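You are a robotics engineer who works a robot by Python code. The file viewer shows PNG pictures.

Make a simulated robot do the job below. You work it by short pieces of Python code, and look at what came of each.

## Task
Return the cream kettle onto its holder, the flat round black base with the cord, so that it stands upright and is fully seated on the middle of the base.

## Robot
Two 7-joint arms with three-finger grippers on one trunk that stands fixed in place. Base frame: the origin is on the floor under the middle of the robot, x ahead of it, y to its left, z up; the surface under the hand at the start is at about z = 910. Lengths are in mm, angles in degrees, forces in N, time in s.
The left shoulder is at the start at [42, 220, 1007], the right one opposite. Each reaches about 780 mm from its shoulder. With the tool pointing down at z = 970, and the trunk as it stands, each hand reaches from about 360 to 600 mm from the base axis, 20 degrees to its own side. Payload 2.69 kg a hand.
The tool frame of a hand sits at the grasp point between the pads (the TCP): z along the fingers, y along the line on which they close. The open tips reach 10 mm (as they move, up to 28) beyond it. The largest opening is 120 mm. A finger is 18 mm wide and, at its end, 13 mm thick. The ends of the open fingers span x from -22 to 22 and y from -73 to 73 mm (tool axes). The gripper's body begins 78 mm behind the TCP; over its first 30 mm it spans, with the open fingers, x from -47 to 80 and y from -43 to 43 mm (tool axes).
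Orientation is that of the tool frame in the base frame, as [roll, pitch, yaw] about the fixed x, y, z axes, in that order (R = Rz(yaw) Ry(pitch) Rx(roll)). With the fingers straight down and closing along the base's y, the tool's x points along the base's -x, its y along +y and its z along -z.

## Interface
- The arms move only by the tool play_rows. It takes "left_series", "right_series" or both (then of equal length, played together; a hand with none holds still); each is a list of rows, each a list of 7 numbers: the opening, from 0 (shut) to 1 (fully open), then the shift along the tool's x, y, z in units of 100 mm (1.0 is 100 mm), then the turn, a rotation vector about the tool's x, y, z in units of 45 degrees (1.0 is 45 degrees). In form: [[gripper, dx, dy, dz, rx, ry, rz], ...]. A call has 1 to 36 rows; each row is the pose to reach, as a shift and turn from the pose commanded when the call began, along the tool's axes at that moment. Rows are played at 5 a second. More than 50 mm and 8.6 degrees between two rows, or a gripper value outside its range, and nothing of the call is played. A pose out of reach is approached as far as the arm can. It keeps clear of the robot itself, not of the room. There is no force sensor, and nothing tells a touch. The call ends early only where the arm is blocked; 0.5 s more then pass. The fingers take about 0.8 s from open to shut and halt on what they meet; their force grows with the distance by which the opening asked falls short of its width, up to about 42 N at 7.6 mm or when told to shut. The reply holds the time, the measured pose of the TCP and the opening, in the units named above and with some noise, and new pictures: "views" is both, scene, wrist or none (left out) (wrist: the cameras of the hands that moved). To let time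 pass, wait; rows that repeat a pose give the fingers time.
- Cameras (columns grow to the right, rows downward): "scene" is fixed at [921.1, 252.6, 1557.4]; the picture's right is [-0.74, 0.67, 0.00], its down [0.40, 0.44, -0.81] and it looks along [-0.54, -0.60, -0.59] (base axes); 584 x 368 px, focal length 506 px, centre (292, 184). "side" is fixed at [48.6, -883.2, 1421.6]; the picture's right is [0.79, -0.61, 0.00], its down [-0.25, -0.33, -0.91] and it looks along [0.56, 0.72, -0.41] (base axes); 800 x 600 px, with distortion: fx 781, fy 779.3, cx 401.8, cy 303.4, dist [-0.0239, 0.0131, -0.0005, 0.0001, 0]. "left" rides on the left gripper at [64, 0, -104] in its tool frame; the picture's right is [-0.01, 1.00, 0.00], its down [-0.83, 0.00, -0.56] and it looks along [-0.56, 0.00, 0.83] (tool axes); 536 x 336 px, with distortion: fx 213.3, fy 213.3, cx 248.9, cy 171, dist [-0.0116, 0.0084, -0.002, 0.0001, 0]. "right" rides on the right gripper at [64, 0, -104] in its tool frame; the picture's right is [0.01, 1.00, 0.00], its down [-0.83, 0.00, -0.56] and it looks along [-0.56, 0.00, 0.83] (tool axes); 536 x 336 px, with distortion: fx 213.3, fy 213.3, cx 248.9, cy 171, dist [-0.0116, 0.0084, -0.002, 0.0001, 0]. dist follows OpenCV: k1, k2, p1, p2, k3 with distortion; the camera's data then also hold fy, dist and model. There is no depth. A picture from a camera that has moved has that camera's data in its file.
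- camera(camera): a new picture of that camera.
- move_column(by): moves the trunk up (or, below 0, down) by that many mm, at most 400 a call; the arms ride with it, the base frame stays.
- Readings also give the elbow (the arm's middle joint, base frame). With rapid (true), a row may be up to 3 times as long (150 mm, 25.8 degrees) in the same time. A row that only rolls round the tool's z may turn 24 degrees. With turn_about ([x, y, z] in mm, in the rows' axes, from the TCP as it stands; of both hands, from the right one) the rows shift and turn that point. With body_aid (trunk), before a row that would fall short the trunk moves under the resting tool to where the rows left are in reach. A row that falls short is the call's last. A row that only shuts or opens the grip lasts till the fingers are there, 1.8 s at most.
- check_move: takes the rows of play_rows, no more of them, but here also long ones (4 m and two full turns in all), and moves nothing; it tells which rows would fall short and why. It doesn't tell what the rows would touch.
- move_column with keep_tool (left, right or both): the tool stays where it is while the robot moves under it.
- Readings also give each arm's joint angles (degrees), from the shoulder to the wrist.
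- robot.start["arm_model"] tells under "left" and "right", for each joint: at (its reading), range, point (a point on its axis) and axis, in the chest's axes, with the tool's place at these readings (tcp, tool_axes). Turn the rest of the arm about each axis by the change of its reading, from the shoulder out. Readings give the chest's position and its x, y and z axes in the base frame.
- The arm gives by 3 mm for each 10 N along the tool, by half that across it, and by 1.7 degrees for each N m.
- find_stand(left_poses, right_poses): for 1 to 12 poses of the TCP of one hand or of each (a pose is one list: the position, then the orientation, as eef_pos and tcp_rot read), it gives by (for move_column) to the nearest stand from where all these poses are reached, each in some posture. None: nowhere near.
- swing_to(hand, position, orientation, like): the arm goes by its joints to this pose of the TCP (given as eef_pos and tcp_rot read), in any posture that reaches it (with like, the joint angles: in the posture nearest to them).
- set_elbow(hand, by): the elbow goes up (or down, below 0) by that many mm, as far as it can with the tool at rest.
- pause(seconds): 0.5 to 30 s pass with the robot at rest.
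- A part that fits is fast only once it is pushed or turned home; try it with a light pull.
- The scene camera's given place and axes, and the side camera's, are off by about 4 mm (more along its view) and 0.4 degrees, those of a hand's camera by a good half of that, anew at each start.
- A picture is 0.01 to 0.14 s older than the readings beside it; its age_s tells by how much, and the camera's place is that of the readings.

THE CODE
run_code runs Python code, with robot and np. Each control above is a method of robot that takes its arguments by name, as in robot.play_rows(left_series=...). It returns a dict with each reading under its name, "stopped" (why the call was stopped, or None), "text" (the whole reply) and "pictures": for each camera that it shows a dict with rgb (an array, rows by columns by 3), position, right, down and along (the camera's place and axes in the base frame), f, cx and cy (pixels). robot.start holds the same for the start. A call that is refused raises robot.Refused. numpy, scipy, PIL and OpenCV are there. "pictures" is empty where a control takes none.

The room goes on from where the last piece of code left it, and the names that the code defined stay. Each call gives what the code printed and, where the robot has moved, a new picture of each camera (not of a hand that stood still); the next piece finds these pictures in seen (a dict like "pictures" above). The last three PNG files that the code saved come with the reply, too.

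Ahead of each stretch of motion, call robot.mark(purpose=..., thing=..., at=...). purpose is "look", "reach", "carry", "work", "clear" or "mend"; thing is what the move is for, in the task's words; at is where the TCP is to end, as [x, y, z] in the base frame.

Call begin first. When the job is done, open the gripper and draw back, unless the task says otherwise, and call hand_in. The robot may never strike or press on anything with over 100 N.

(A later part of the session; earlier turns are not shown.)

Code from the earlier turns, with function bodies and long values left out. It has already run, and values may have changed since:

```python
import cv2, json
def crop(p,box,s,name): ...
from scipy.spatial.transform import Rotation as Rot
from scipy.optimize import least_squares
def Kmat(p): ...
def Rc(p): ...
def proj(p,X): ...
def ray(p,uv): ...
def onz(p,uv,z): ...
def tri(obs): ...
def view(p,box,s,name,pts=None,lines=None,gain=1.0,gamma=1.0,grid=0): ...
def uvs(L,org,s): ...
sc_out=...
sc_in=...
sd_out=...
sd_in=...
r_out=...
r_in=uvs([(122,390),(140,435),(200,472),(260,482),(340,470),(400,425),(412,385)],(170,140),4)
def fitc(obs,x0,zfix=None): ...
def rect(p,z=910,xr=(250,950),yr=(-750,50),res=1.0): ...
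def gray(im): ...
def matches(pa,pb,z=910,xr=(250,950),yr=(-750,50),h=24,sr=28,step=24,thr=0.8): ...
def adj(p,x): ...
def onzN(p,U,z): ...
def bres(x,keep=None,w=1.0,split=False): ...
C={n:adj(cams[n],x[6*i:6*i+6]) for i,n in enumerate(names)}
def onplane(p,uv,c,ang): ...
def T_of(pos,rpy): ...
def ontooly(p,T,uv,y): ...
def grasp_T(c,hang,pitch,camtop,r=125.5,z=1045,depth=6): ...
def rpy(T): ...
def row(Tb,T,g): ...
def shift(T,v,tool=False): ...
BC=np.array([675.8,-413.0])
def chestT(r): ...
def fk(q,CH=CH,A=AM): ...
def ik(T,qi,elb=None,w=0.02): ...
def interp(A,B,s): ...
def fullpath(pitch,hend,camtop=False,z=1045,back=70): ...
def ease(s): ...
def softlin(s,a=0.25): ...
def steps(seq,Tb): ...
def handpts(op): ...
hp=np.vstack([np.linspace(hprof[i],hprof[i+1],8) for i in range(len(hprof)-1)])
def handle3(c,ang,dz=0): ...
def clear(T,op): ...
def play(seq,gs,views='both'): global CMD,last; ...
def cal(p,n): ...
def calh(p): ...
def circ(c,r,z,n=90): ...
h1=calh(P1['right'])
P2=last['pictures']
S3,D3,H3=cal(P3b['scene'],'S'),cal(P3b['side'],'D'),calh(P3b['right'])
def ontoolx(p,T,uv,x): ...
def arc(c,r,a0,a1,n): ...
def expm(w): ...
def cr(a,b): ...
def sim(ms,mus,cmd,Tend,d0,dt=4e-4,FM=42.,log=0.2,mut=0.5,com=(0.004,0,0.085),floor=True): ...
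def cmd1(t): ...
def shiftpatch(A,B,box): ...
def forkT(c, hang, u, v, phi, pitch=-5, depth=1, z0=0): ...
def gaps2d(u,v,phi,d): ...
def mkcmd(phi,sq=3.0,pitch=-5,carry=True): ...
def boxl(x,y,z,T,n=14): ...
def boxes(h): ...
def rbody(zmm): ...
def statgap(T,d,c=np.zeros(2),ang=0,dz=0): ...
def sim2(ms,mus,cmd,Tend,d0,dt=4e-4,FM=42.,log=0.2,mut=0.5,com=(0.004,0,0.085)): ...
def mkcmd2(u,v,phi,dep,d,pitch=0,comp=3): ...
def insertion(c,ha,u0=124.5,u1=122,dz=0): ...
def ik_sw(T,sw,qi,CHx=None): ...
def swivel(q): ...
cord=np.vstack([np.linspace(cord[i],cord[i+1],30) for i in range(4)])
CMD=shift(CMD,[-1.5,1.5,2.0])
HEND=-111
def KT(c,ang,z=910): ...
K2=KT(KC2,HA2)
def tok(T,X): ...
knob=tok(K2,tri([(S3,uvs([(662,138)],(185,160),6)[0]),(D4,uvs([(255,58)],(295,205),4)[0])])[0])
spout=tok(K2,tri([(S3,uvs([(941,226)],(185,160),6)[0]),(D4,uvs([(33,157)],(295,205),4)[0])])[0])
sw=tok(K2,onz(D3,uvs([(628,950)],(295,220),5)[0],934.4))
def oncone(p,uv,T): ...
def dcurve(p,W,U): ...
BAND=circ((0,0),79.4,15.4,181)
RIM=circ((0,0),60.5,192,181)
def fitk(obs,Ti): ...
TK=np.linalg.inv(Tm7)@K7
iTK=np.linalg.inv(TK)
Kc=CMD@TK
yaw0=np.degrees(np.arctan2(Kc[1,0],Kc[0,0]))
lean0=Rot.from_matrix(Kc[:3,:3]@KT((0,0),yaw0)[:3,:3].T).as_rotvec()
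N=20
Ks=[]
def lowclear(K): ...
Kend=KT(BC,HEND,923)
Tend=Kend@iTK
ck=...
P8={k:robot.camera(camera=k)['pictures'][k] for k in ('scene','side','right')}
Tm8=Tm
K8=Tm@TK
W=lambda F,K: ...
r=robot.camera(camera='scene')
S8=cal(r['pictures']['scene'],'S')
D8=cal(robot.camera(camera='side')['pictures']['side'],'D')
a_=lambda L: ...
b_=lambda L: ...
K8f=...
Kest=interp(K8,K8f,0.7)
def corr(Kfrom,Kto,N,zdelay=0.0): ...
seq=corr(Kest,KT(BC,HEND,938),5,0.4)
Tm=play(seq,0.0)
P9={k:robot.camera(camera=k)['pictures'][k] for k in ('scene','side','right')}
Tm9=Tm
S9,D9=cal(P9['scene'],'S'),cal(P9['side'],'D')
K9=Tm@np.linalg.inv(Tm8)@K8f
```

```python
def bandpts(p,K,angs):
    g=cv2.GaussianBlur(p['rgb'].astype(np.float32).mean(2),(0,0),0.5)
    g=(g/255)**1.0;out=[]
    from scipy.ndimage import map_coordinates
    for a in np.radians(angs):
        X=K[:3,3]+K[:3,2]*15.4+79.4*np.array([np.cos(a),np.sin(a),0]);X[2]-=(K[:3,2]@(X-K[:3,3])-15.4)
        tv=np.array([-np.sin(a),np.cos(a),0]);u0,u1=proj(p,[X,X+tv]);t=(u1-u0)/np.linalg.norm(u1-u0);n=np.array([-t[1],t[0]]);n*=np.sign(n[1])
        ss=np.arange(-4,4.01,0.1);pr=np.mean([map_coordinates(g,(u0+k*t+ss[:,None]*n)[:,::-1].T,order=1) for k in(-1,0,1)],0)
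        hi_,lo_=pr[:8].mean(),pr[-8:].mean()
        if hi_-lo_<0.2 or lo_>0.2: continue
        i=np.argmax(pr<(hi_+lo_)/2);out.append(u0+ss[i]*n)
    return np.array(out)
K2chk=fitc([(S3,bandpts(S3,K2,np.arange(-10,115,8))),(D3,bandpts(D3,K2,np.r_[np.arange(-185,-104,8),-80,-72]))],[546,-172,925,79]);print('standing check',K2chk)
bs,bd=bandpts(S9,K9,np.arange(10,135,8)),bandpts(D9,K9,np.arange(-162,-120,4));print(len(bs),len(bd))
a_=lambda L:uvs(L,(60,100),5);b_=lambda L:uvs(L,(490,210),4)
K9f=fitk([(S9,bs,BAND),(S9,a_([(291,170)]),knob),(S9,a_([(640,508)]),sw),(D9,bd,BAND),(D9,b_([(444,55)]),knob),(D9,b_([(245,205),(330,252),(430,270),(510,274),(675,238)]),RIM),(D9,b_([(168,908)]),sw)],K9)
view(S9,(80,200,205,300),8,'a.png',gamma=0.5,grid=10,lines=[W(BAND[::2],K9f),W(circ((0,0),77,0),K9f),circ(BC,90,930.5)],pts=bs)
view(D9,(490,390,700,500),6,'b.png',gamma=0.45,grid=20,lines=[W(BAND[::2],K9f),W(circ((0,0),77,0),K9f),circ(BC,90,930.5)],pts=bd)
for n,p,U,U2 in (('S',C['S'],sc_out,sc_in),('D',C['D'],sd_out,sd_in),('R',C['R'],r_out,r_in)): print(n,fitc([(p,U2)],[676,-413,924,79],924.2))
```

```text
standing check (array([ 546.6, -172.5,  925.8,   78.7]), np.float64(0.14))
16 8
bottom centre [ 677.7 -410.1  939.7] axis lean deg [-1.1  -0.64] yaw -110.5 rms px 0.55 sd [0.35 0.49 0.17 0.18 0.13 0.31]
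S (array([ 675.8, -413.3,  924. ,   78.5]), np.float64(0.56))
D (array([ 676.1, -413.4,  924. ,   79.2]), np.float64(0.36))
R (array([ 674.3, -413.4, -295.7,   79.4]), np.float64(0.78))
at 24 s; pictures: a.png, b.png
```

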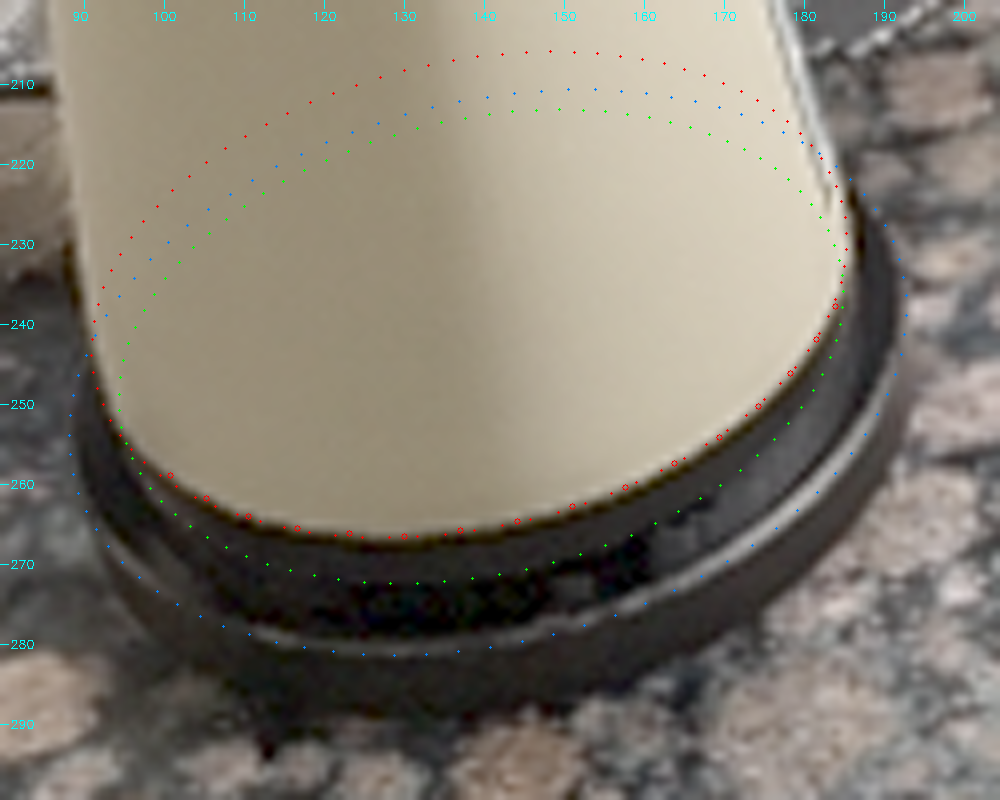

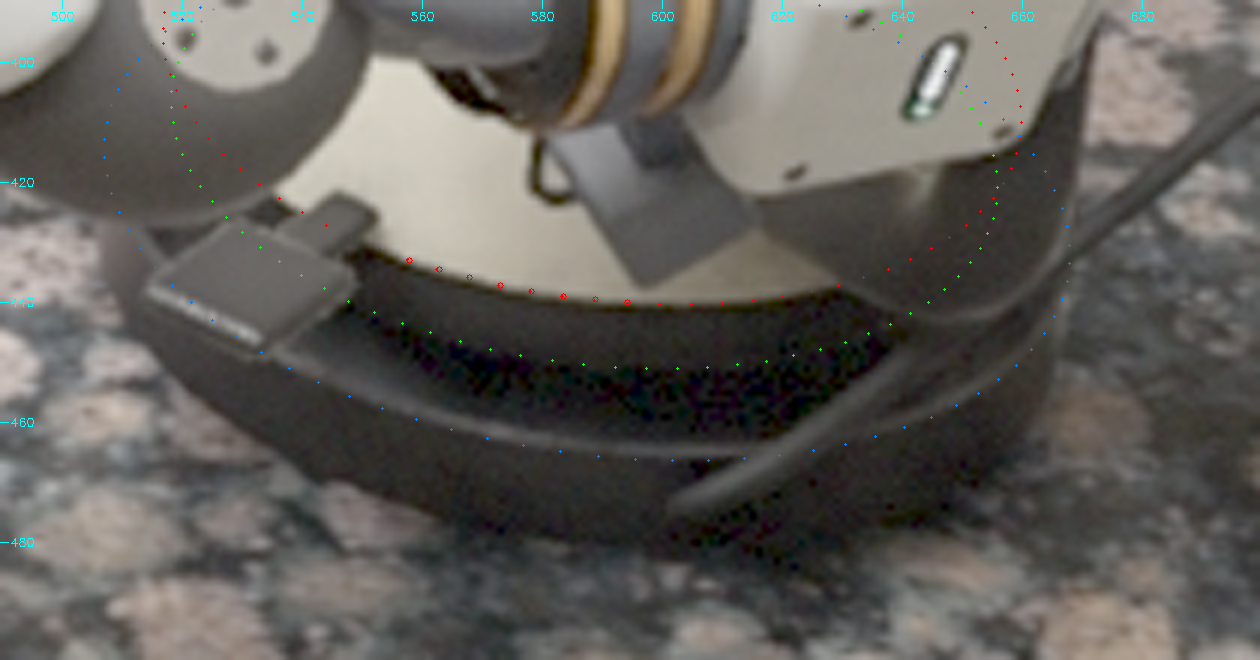

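```python
BC=np.array([675.9,-413.3])
Kf=K9f.copy();Kf[:3,3]=[677.3,-410.2,939.5]
Kt=KT(BC+[-0.4,-0.6],-110.5,923.5);Kt[:3,:3]=Rot.from_rotvec([-0.2,0.2,0],degrees=True).as_matrix()@Kt[:3,:3]
seq=[]
for i in range(1,8):
    K=interp(Kf,Kt,float(ease(min(1,i/4))));K[2,3]=Kf[2,3]+(Kt[2,3]-Kf[2,3])*float(softlin(i/7,0.3));seq.append(K@np.linalg.inv(Kf)@CMD)
def rollz(T,a):
    Q=T.copy();Q[:3,:3]=T[:3,:3]@Rot.from_euler('z',a,degrees=True).as_matrix();return Q
seq+=[shift(rollz(seq[-1],-0.8*k),[0,0,-0.9*k]) for k in (1,2)]
print(steps(seq,CMD).T)
Tm=play(seq,0.0)
P10={k:robot.camera(camera=k)['pictures'][k] for k in ('scene','side','right')};Tm10=Tm
S10,D10=cal(P10['scene'],'S'),cal(P10['side'],'D')
K10=Tm@np.linalg.inv(Tm9)@K9f;print(K10.round(3))
view(S10,(60,110,215,305),5,'a.png',gamma=0.6,grid=10)
view(D10,(490,220,700,490),4,'b.png',gamma=0.6,grid=20)
```

```text
[[0.6 1.9 2.8 3.1 3.3 2.3 0.8 0.9 0.9]
 [0.2 0.5 0.5 0.2 0.  0.  0.  0.8 0.8]]
t: 26.2
left_eef_pos: [297.2, -27.6, 1053.9]
left_tcp_rot: [-179.8, -4.1, 179.9]
left_opening: 120.1
left_joint angles: [170.0, 4.4, 90.6, 74.0, -36.4, -106.9, 78.6]
left_elbow: [238.1, 215.0, 1177.7]
right_eef_pos: [695.4, -546.8, 1056.2]
right_tcp_rot: [91.9, 72.5, 72.1]
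right_opening: 0.0
right_joint angles: [164.1, 21.1, -23.1, 61.3, 149.5, -22.5, -131.7]
right_elbow: [262.2, -334.2, 1122.9]
right joints allow a turn about the tool's z of: [340.0, -110.0]
trunk travel left (down, up): [-322.0, 116.0]
chest position: [40.1, 0.2, 959.9]
chest axes: [[0.8767, 0.0, -0.4811], [0.0, 1.0, 0.0], [0.4811, 0.0, 0.8767]]
stopped None pos err [-0.2 -0.4  4.2] rot err (base) [0.5  0.69 0.1 ]
[[  -0.348    0.937   -0.005  675.835]
 [  -0.937   -0.348   -0.013 -409.713]
 [  -0.013   -0.       1.     929.004]
 [   0.       0.       0.       1.   ]]
at 26 s; pictures: scene, right, side, a.png, b.png
```

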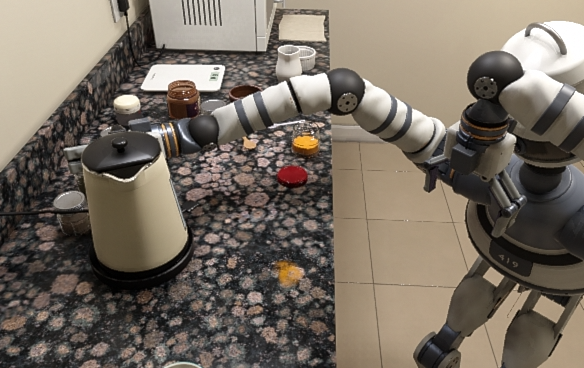

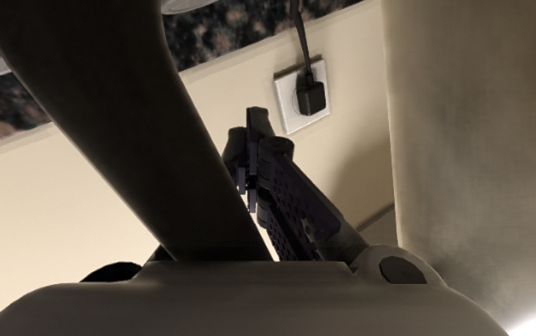

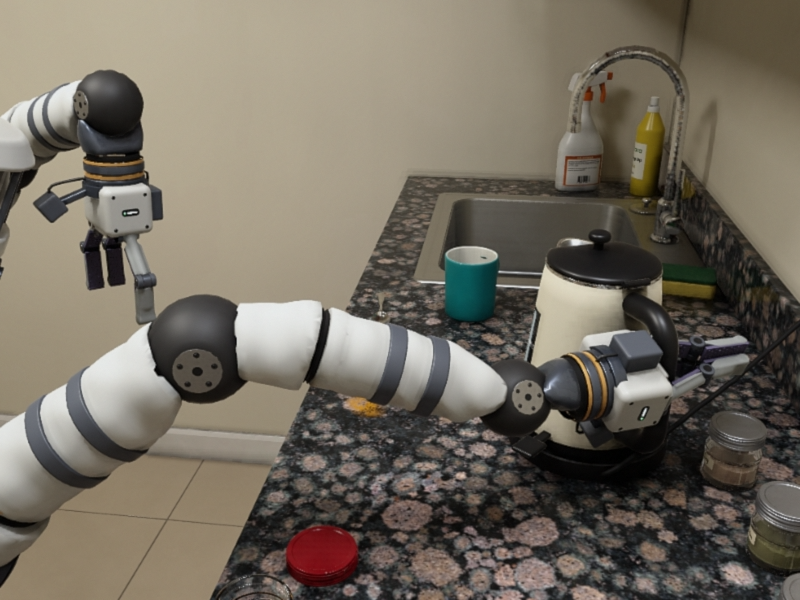

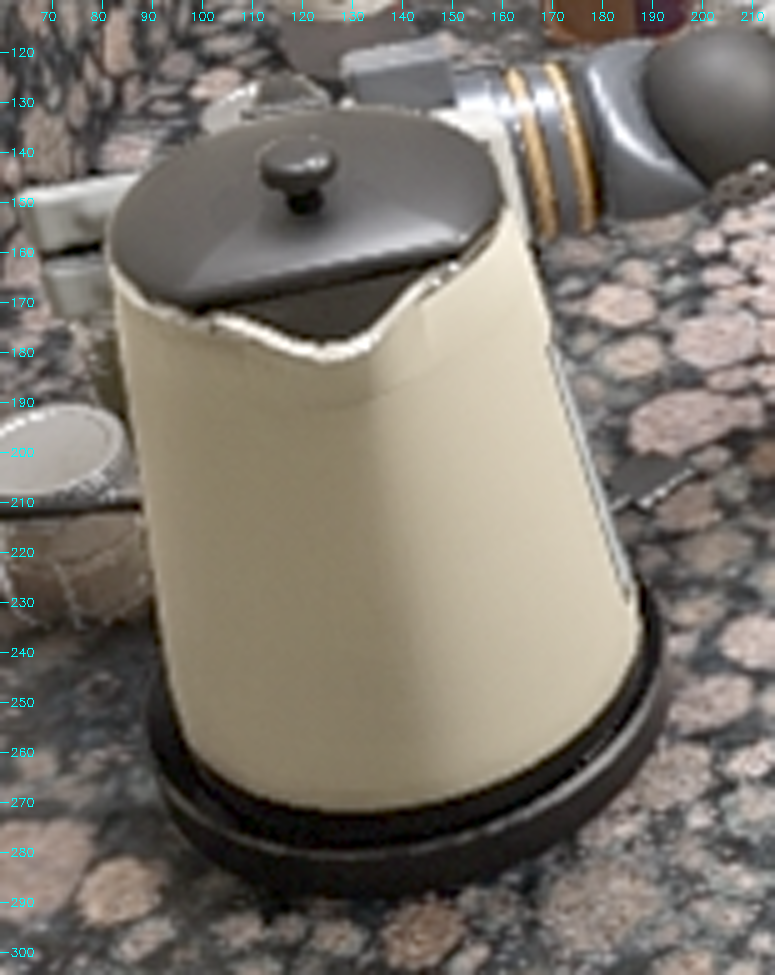

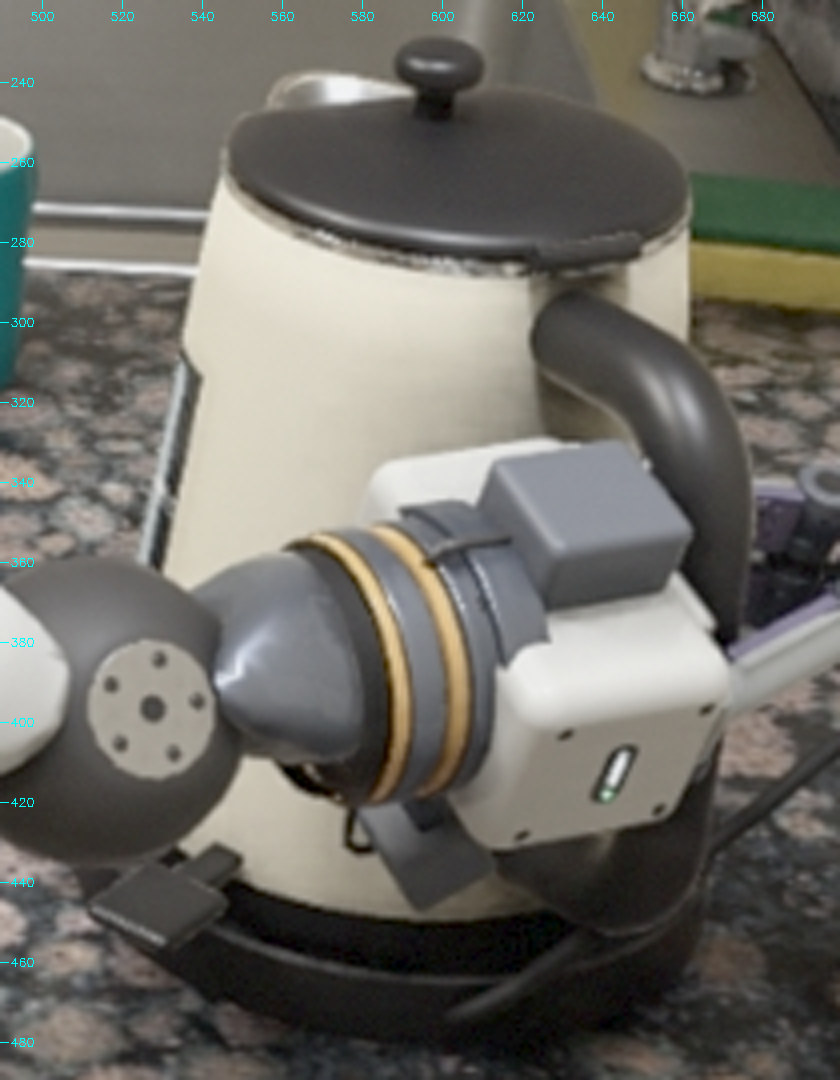

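```python
bs,bd=bandpts(S10,K10,np.arange(10,135,8)),bandpts(D10,K10,np.arange(-162,-120,4));print(len(bs),len(bd))
a_=lambda L:uvs(L,(60,110),5);b_=lambda L:uvs(L,(490,220),4)
K10f=fitk([(S10,bs,BAND),(S10,a_([(298,155)]),knob),(S10,a_([(652,478)]),sw),(D10,bd,BAND),(D10,b_([(440,56)]),knob),(D10,b_([(243,207),(330,254),(430,274),(510,278),(672,243)]),RIM),(D10,b_([(160,905)]),sw)],K10)
for nm,box,p0,p1 in (('knob S',(110,128,130,147),S9,S10),('band S',(105,252,160,270),S9,S10),('base S',(100,276,170,292),S9,S10),('knob D',(588,216,614,240),D9,D10),('base D',(540,462,640,486),D9,D10)):
    print(nm,shiftpatch(p0['rgb'],p1['rgb'],box))
def avg(n,k,N=8):
    ims=[robot.camera(camera=k)['pictures'][k]['rgb'].astype(float) for _ in range(N)];q=dict(C[n]);q['rgb']=np.mean(ims,0).round().astype(np.uint8);return q
Sa,Da=avg('S','scene'),avg('D','side')
view(Sa,(80,215,205,300),10,'a.png',gamma=0.45,grid=10)
view(Da,(490,410,700,495),7,'b.png',gamma=0.4,grid=20)
```

```text
16 7
bottom centre [ 675.7 -408.7  928.1] axis lean deg [-0.51 -1.03] yaw -110.2 rms px 0.56 sd [0.35 0.51 0.18 0.18 0.13 0.32]
knob S (array([-4.11,  2.67]), 0.503)
band S (array([2.24, 4.8 ]), 0.991)
base S (array([0.03, 0.02]), 0.989)
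knob D (array([-5.7 ,  0.36]), 0.428)
base D (array([-0.21, -0.01]), 0.944)
at 26 s; pictures: a.png, b.png
```

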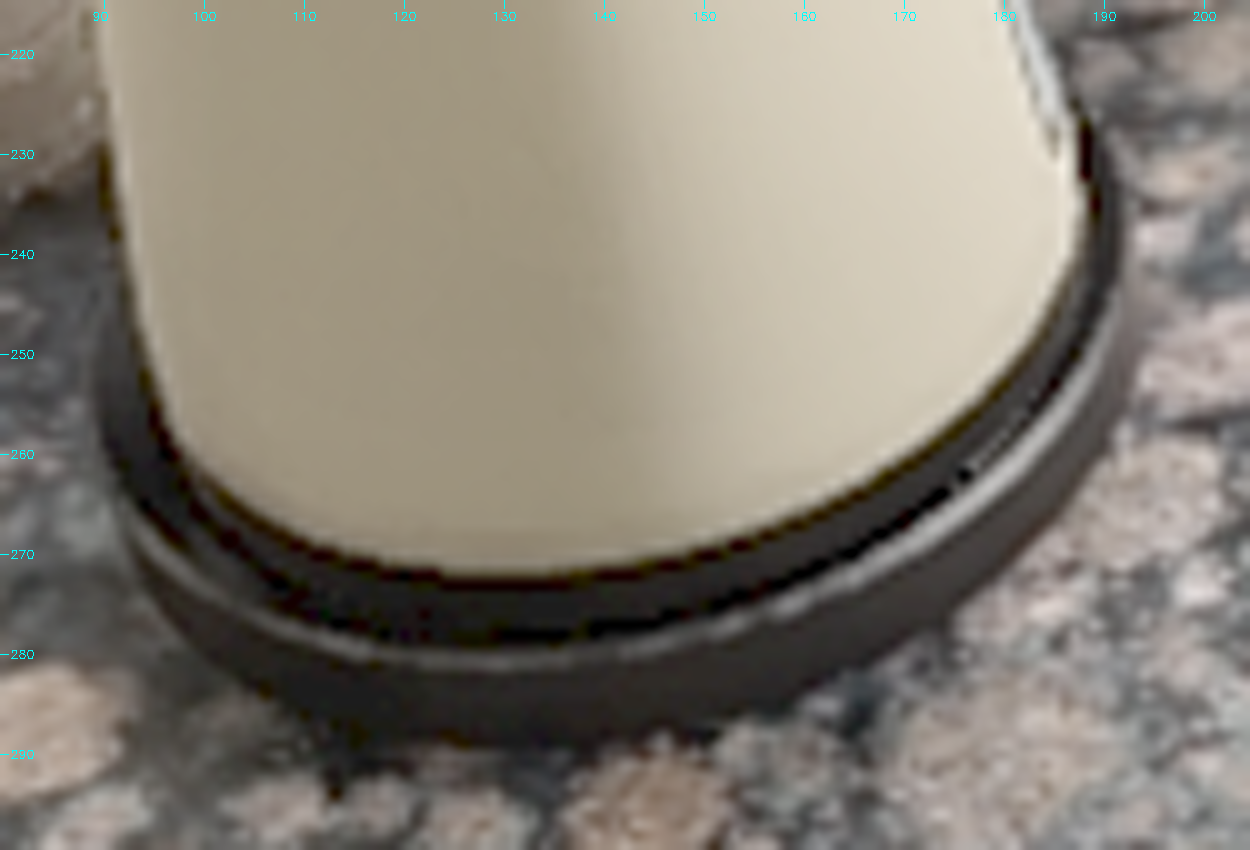

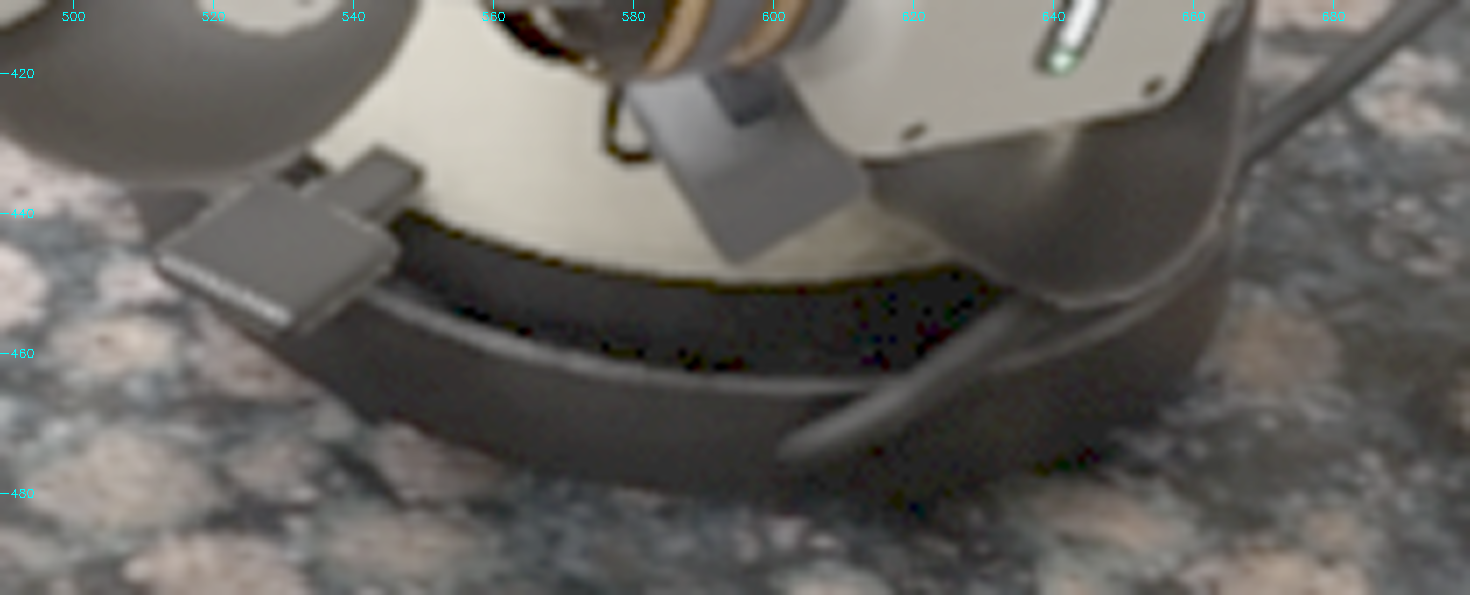

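```python
TK2=np.linalg.inv(Tm10)@K10f
Ks_=KT(BC+[0,-1.0],-110.3,922.0)
Td=Ks_@np.linalg.inv(TK2)
Td[:3,:3]=Rot.from_rotvec([-0.8,0,0],degrees=True).as_matrix()@Td[:3,:3]
print('cmd change',(Td[:3,3]-CMD[:3,3]).round(1),np.degrees(Rot.from_matrix(Td[:3,:3]@CMD[:3,:3].T).as_rotvec()).round(2))
robot.mark(purpose='carry',thing='cream kettle into the middle of its base',at=[round(float(v),1) for v in Td[:3,3]])
seq=[interp(CMD,Td,float(ease(i/4))) for i in range(1,5)]
Tm=play(seq,0.0);Tm11=Tm
S11,D11=avg('S','scene',4),avg('D','side',4)
K11=Tm@TK2;print(K11.round(3))
bs,bd=bandpts(S11,K11,np.arange(10,135,8)),bandpts(D11,K11,np.arange(-162,-120,4));print(len(bs),len(bd))
def bandonly(S_,D_,bs,bd):
    s=least_squares(lambda x:np.r_[dcurve(S_,circ(x[:2],78.7,x[2],181),bs),dcurve(D_,circ(x[:2],78.7,x[2],181),bd)],[676,-413,940.]);return (s.x-[0.6,-0.2,15.8]).round(1),np.sqrt(np.mean(s.fun**2)).round(2)
print('band only',bandonly(S11,D11,bs,bd))
view(S11,(60,110,215,305),5,'a.png',gamma=0.55,grid=10)
view(D11,(490,220,700,490),4,'b.png',gamma=0.55,grid=20)
```

```text
cmd change [ 0.8 -3.7  0.4] [-1.32  1.2  -0.05]
t: 27.4
left_eef_pos: [297.0, -27.4, 1054.0]
left_tcp_rot: [-179.8, -4.1, 179.9]
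left_opening: 120.1
left_joint angles: [170.0, 4.4, 90.6, 73.9, -36.4, -106.9, 78.6]
left_elbow: [238.1, 215.0, 1177.7]
right_eef_pos: [695.5, -549.0, 1054.1]
right_tcp_rot: [95.7, 73.2, 75.7]
right_opening: 0.0
right_joint angles: [164.0, 22.0, -22.2, 59.9, 146.7, -20.4, -130.8]
right_elbow: [264.6, -341.1, 1119.6]
right joints allow a turn about the tool's z of: [340.0, -110.0]
trunk travel left (down, up): [-322.0, 116.0]
chest position: [40.0, 0.4, 959.8]
chest axes: [[0.8767, -0.0001, -0.4811], [0.0, 1.0, -0.0003], [0.4811, 0.0002, 0.8767]]
stopped None pos err [-0.9  1.1  1.7] rot err (base) [1.47 0.76 0.09]
[[  -0.345    0.938    0.013  673.069]
 [  -0.938   -0.345   -0.012 -411.731]
 [  -0.006   -0.016    1.     925.607]
 [   0.       0.       0.       1.   ]]
16 8
band only (array([ 674.1, -413.3,  926.9]), np.float64(0.11))
at 27 s; pictures: scene, right, side, a.png, b.png
```

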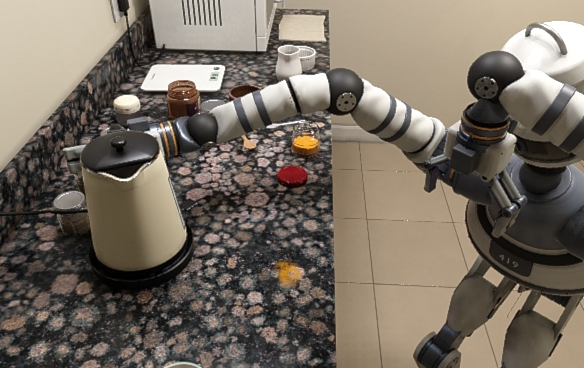

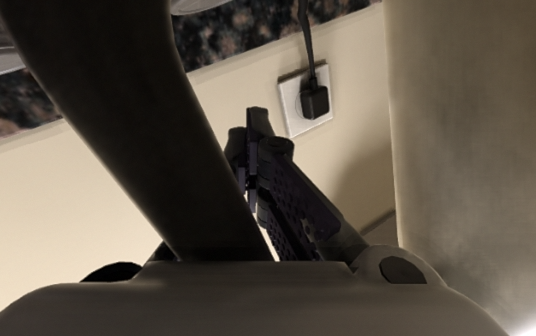

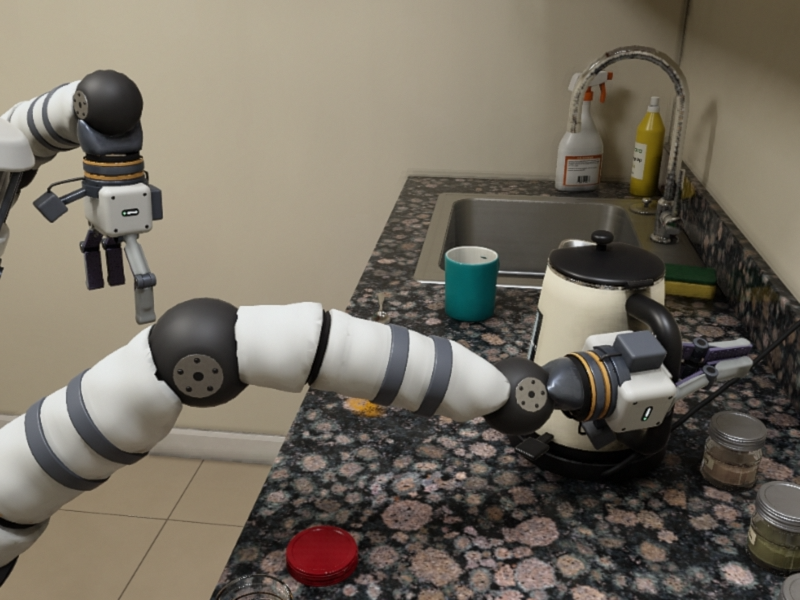

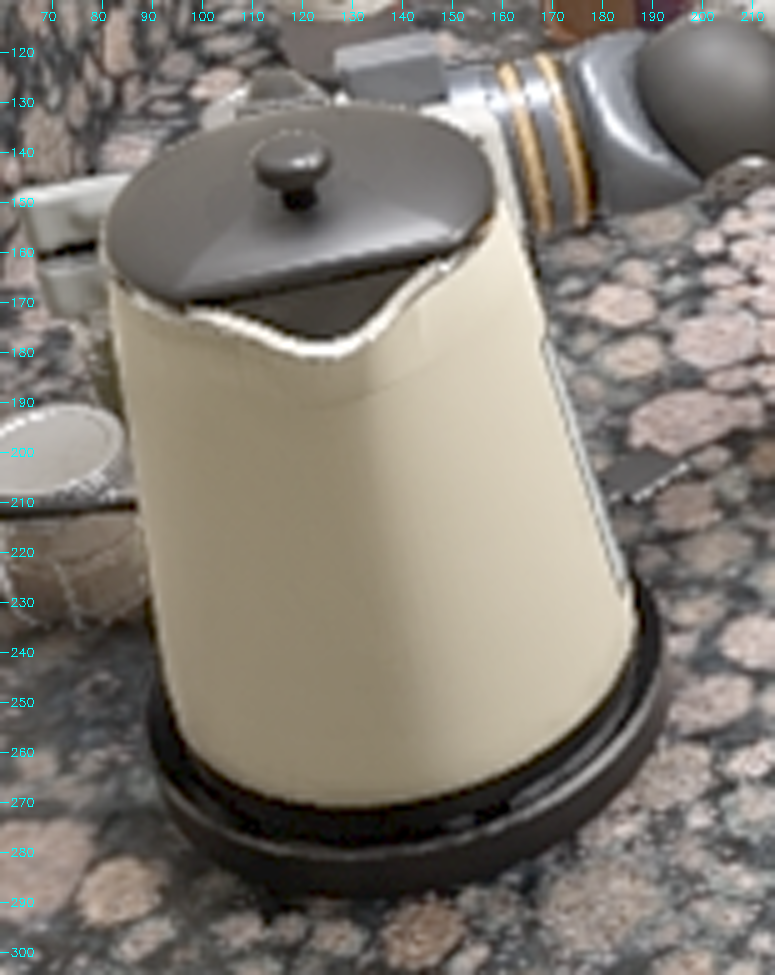

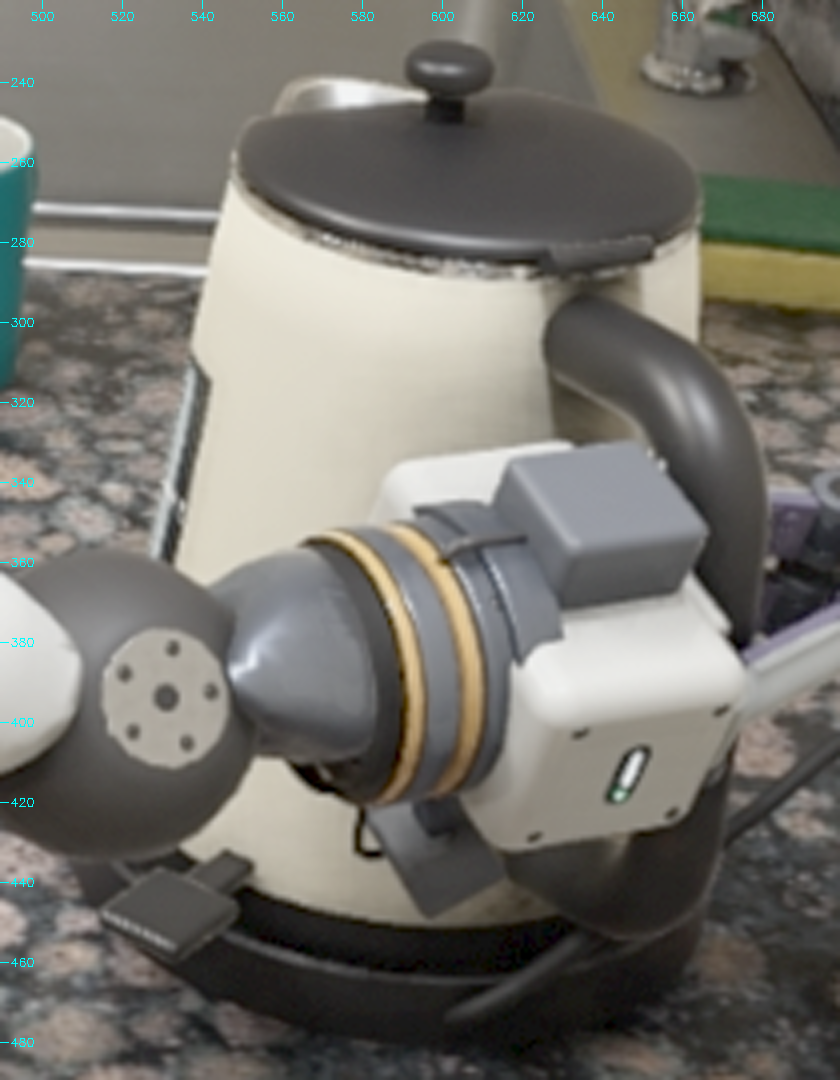

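```python
BAND=circ((0.5,0.2),78.7,15.8,181)
a_=lambda L:uvs(L,(60,110),5);b_=lambda L:uvs(L,(490,220),4)
K11f=fitk([(S11,bs,BAND),(S11,a_([(293,153)]),knob),(S11,a_([(646,474)]),sw),(D11,bd,BAND),(D11,b_([(450,60)]),knob),(D11,b_([(252,208),(340,256),(440,277),(520,281),(682,245)]),RIM),(D11,b_([(171,913)]),sw)],K11)
print('knob',tri([(S11,a_([(293,153)])[0]),(D11,b_([(450,60)])[0])]),'upright would be',W(knob,KT(K11f[:2,3],-110.3,K11f[2,3])))
print('handle-cord gap',lowclear(K11f))
# base floor: automatic trace of the dark line in the empty-base pictures
from scipy.ndimage import map_coordinates
def trace(p,c,r,z,angs,mode):
    g=p['rgb'].astype(float).mean(2);out=[]
    for a in np.radians(angs):
        X=np.array([c[0]+r*np.cos(a),c[1]+r*np.sin(a),z]);u0,u1,uc=proj(p,[X,X+[-np.sin(a),np.cos(a),0],[c[0],c[1],z]]);t=(u1-u0)/np.linalg.norm(u1-u0);n=np.array([-t[1],t[0]]);n*=np.sign(n@(u0-uc))
        ss=np.arange(-2.5,2.51,0.1);pr=np.mean([map_coordinates(g,(u0+k*t+ss[:,None]*n)[:,::-1].T,order=3) for k in(-1.5,0,1.5)],0);i=np.argmin(pr)
        if 3<i<len(ss)-4: out.append(u0+ss[i]*n)
    return np.array(out)
tS=trace(C['S'],BC,79,924.2,np.arange(-215,0,8),0);tD=trace(C['D'],BC,79,924.2,np.arange(-40,135,8),0);tH=trace(h1,BC,79,924.2,np.arange(20,100,6),0);tR=trace(C['R'],BC,79,924.2,np.r_[np.arange(-100,-20,8),np.arange(20,100,8)],0)
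print(len(tS),len(tD),len(tH),len(tR),fitc([(C['S'],tS),(C['D'],tD),(h1,tH),(C['R'],tR)],[676,-413,924,79]),fitc([(C['S'],tS),(C['D'],tD)],[676,-413,924,79]))
view(h1,(0,0,190,60),7,'a.png',gamma=0.5,grid=10)
view(calh(P2['right']),(0,0,160,60),8,'b.png',gamma=0.5,grid=10)
view(D11,(490,410,700,495),7,'c.png',gamma=0.4,grid=20,lines=[W(circ((0,0),77,0),K11f),circ(BC,90,930.5),cord])
```

```text
bottom centre [ 675.  -411.9  926.9] axis lean deg [ 0.04 -0.75] yaw -109.6 rms px 0.56 sd [0.36 0.5  0.18 0.18 0.13 0.31]
knob (array([ 678.59352125, -404.03741258, 1150.65992756]), [array([-0.5, -0.2]), array([-0.7,  0.4])]) upright would be [[ 679.67760163 -400.67968891 1151.33981184]]
handle-cord gap (926, 12, 9)
27 22 14 20 (array([ 675.4, -413.1,  924.3,   78.8]), np.float64(0.87)) (array([ 675.3, -412.8,  924.2,   78.8]), np.float64(0.51))
at 27 s; pictures: a.png, b.png, c.png
```

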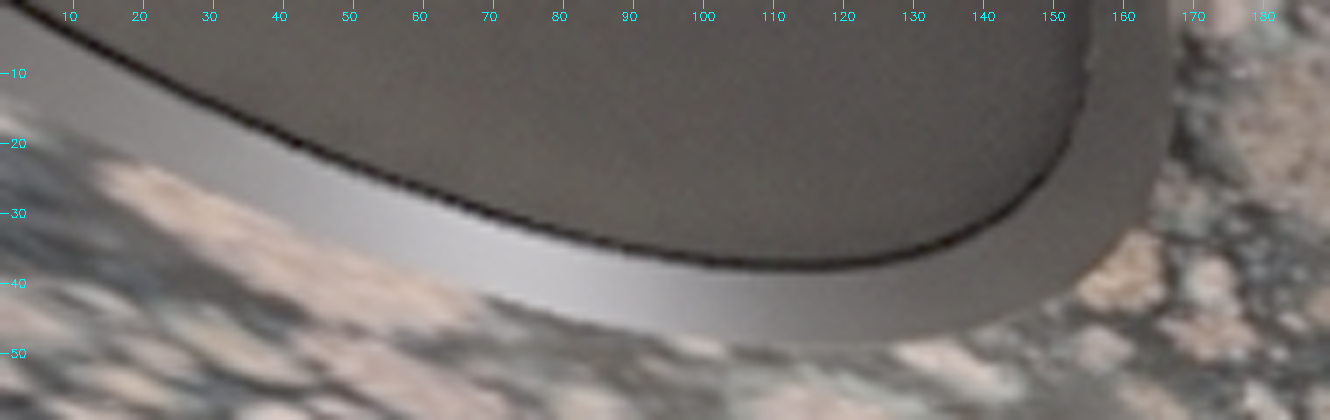

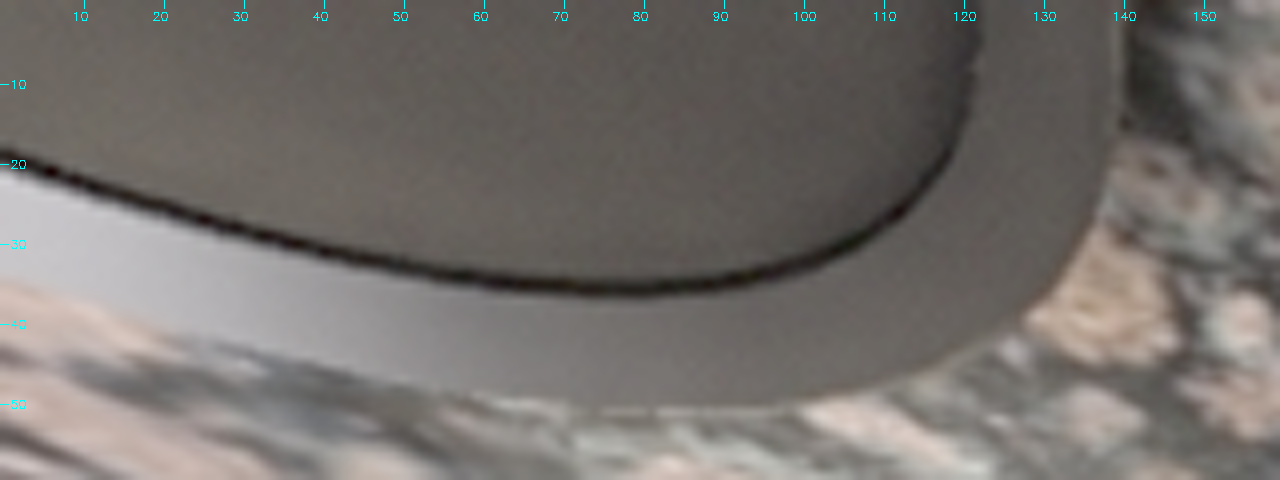

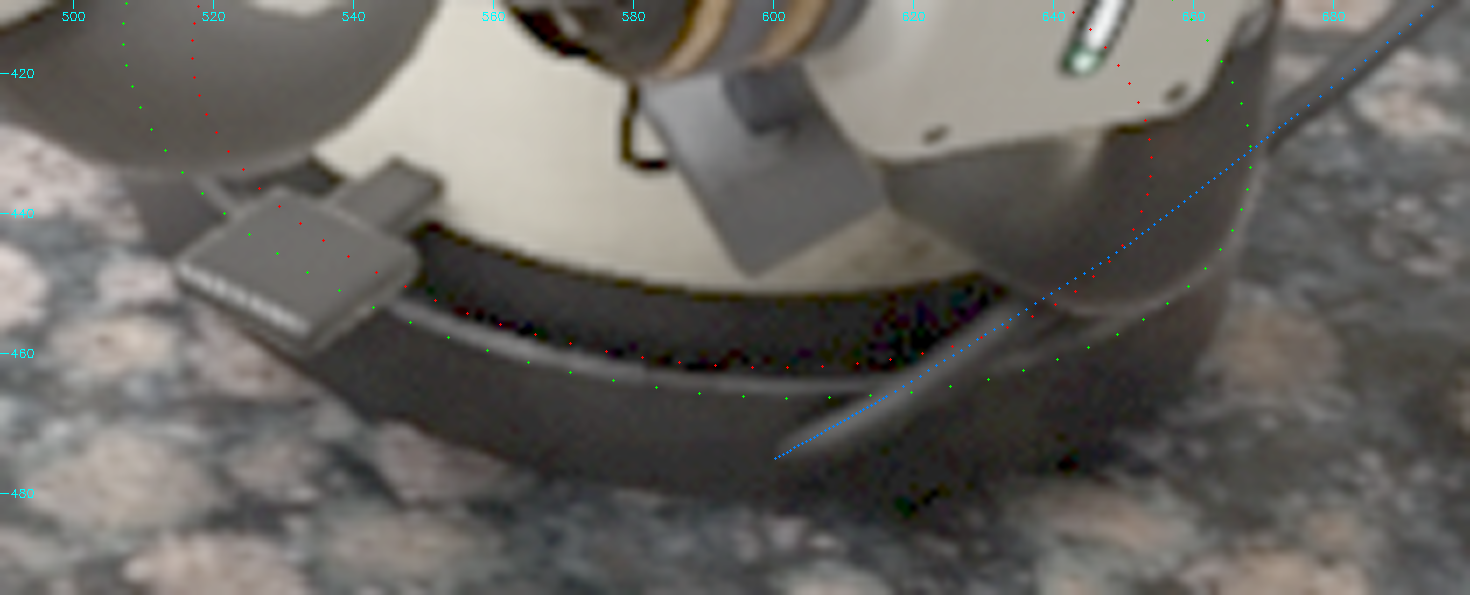

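```python
BC=np.array([675.5,-413.1])
def twist(T,a,d):
    Rz=np.eye(4);Rz[:3,:3]=Rot.from_euler('z',a,degrees=True).as_matrix();c=np.r_[BC,0];Rz[:3,3]=c-Rz[:3,:3]@c+np.array(d);return Rz@T
seq=[twist(CMD,-4*float(ease(i/4)),np.array([0.6,-2.2,-1.5])*float(ease(i/4))) for i in range(1,5)]
ck=robot.check_move(right_series=[row(CMD,T,0) for T in seq]);print(ck['text']);assert 'every row' in ck['text']
robot.mark(purpose='carry',thing='cream kettle fully into its seat on the base',at=[round(float(v),1) for v in seq[-1][:3,3]])
Tm=play(seq,0.0);Tm12=Tm
S12,D12=avg('S','scene',4),avg('D','side',4)
K12=Tm@np.linalg.inv(Tm11)@K11f;print(K12.round(3))
bs,bd=bandpts(S12,K12,np.arange(10,135,8)),bandpts(D12,K12,np.arange(-162,-120,4));print(len(bs),len(bd))
print('band only',bandonly(S12,D12,bs,bd))
for nm,box,p0,p1 in (('base S',(100,278,170,292),C['S'],S12),('base D',(530,464,600,486),C['D'],D12),('knob S',(110,135,128,153),S11,S12),('knob D',(588,227,616,250),D11,D12)):
    print(nm,shiftpatch(p0['rgb'],p1['rgb'],box))
view(S12,(60,110,215,305),5,'a.png',gamma=0.55,grid=10)
view(D12,(490,220,700,490),4,'b.png',gamma=0.55,grid=20)
```

```text
every row is in reach
t: 28.8
left_eef_pos: [297.0, -27.5, 1054.0]
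left_tcp_rot: [-179.8, -4.1, 179.9]
left_opening: 120.1
left_joint angles: [170.5, 4.2, 90.8, 73.3, -36.3, -107.4, 78.5]
left_elbow: [240.3, 211.1, 1173.6]
right_eef_pos: [686.7, -553.1, 1053.6]
right_tcp_rot: [98.6, 73.6, 74.2]
right_opening: 0.0
right_joint angles: [162.8, 13.8, -34.0, 63.5, 153.0, -21.7, -123.1]
right_elbow: [272.3, -306.4, 1123.4]
right joints allow a turn about the tool's z of: [320.0, -120.0]
trunk travel left (down, up): [-319.0, 119.0]
chest position: [39.4, -0.0, 956.3]
chest axes: [[0.8745, -0.0001, -0.485], [0.0, 1.0, -0.0002], [0.485, 0.0001, 0.8745]]
stopped None pos err [-0.7  0.3  2.7] rot err (base) [ 1.38  1.56 -0.21]
[[  -0.405    0.914    0.016  674.516]
 [  -0.915   -0.404   -0.011 -415.124]
 [  -0.004   -0.019    1.     926.284]
 [   0.       0.       0.       1.   ]]
16 9
band only (array([ 678.1, -416.5,  926.3]), np.float64(0.11))
base S (array([-0.2 ,  0.04]), 0.661)
base D (array([-0.07, -0.  ]), 0.853)
knob S (array([-3.2 ,  1.03]), 0.987)
knob D (array([4.48, 0.41]), 0.954)
at 29 s; pictures: scene, right, side, a.png, b.png
```

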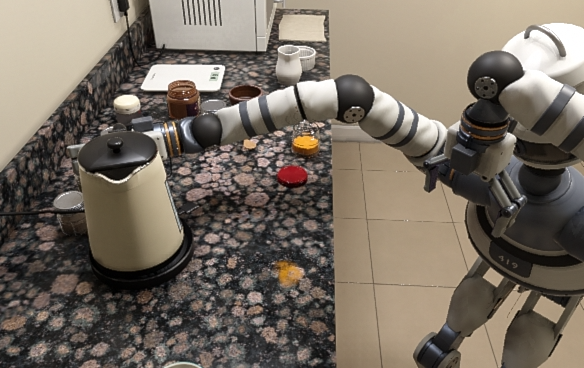

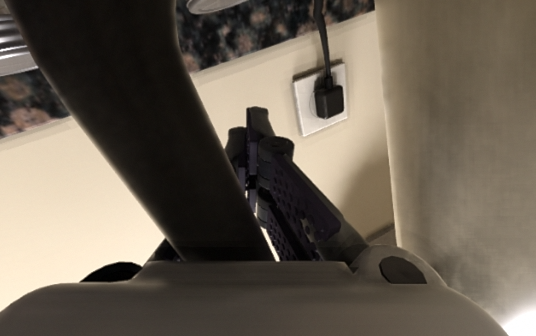

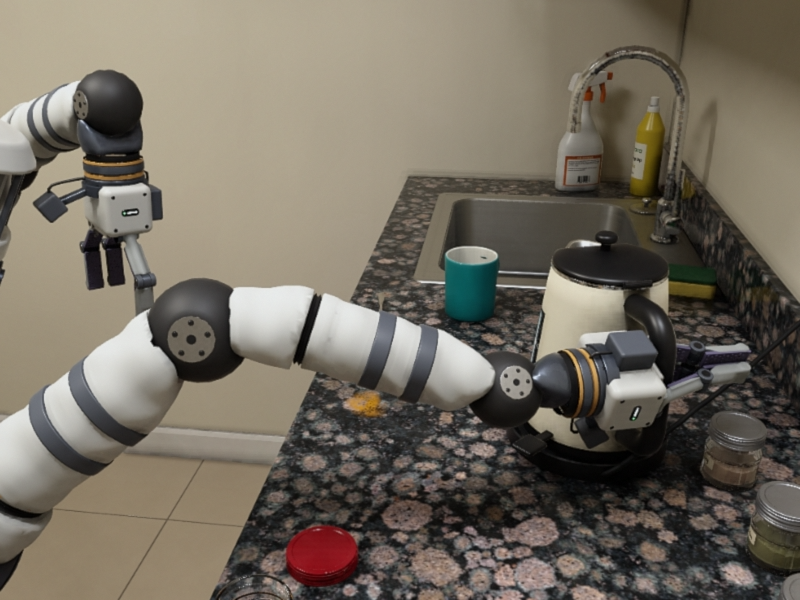

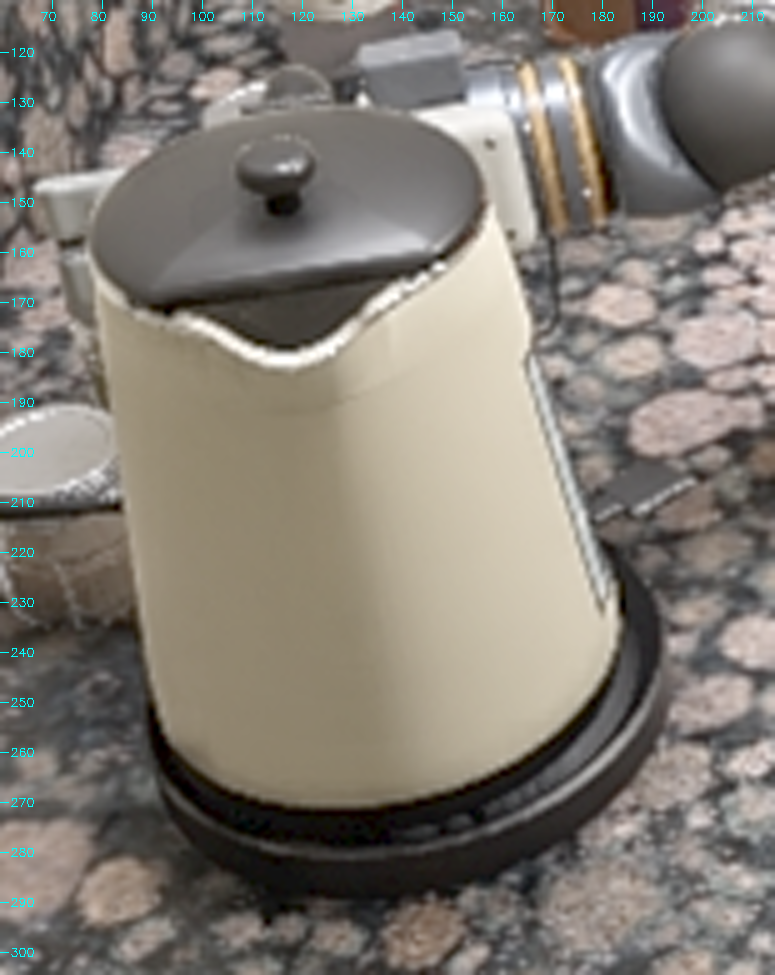

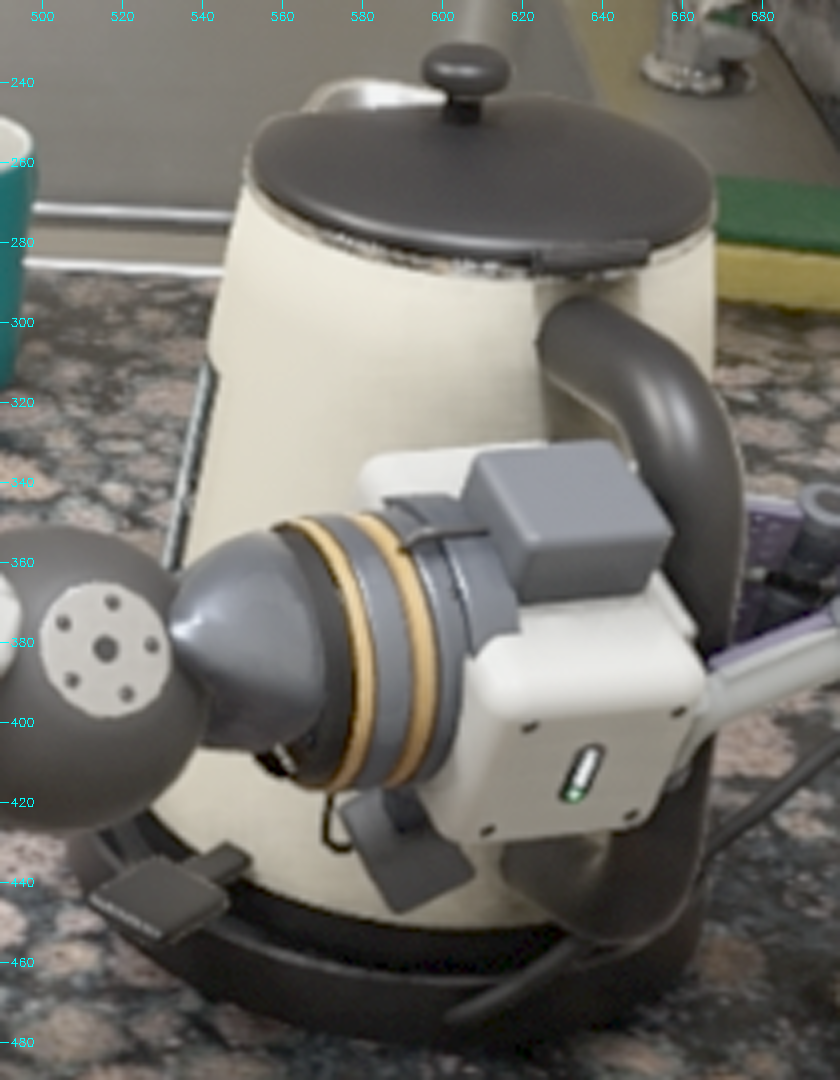

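```python
a_=lambda L:uvs(L,(60,110),5);b_=lambda L:uvs(L,(490,220),4)
K12f=fitk([(S12,bs,BAND),(S12,a_([(277,158)]),knob),(S12,a_([(648,485)]),sw),(D12,bd,BAND),(D12,b_([(467,61)]),knob),(D12,b_([(268,208),(350,254),(450,277),(520,280),(690,245)]),RIM),(D12,b_([(160,897)]),sw)],K12)
print('knob',tri([(S12,a_([(277,158)])[0]),(D12,b_([(467,61)])[0])]),'upright would be',W(knob,KT((678.1,-416.5),-115,926.3)))
Sa,Da=avg('S','scene',12),avg('D','side',12)
view(Sa,(80,215,205,300),10,'a.png',gamma=0.45,grid=10)
view(Sa,(80,215,205,300),10,'b.png',gamma=0.45,grid=10,lines=[W(circ((0.5,0.2),76.5,-0.7),K12f),circ(BC,78.8,924.2),circ(BC,89,930.5)])
view(Da,(490,410,700,495),7,'c.png',gamma=0.4,grid=20)
```

```text
bottom centre [ 679.1 -416.4  926.3] axis lean deg [-0.    0.12] yaw -115.0 rms px 0.61 sd [0.35 0.48 0.17 0.18 0.13 0.32]
knob (array([ 683.06938836, -405.94662936, 1149.90369222]), [array([-0.6, -0.3]), array([-0.8,  0.4])]) upright would be [[ 683.6317915  -405.73335976 1150.70235355]]
at 29 s; pictures: a.png, b.png, c.png
```

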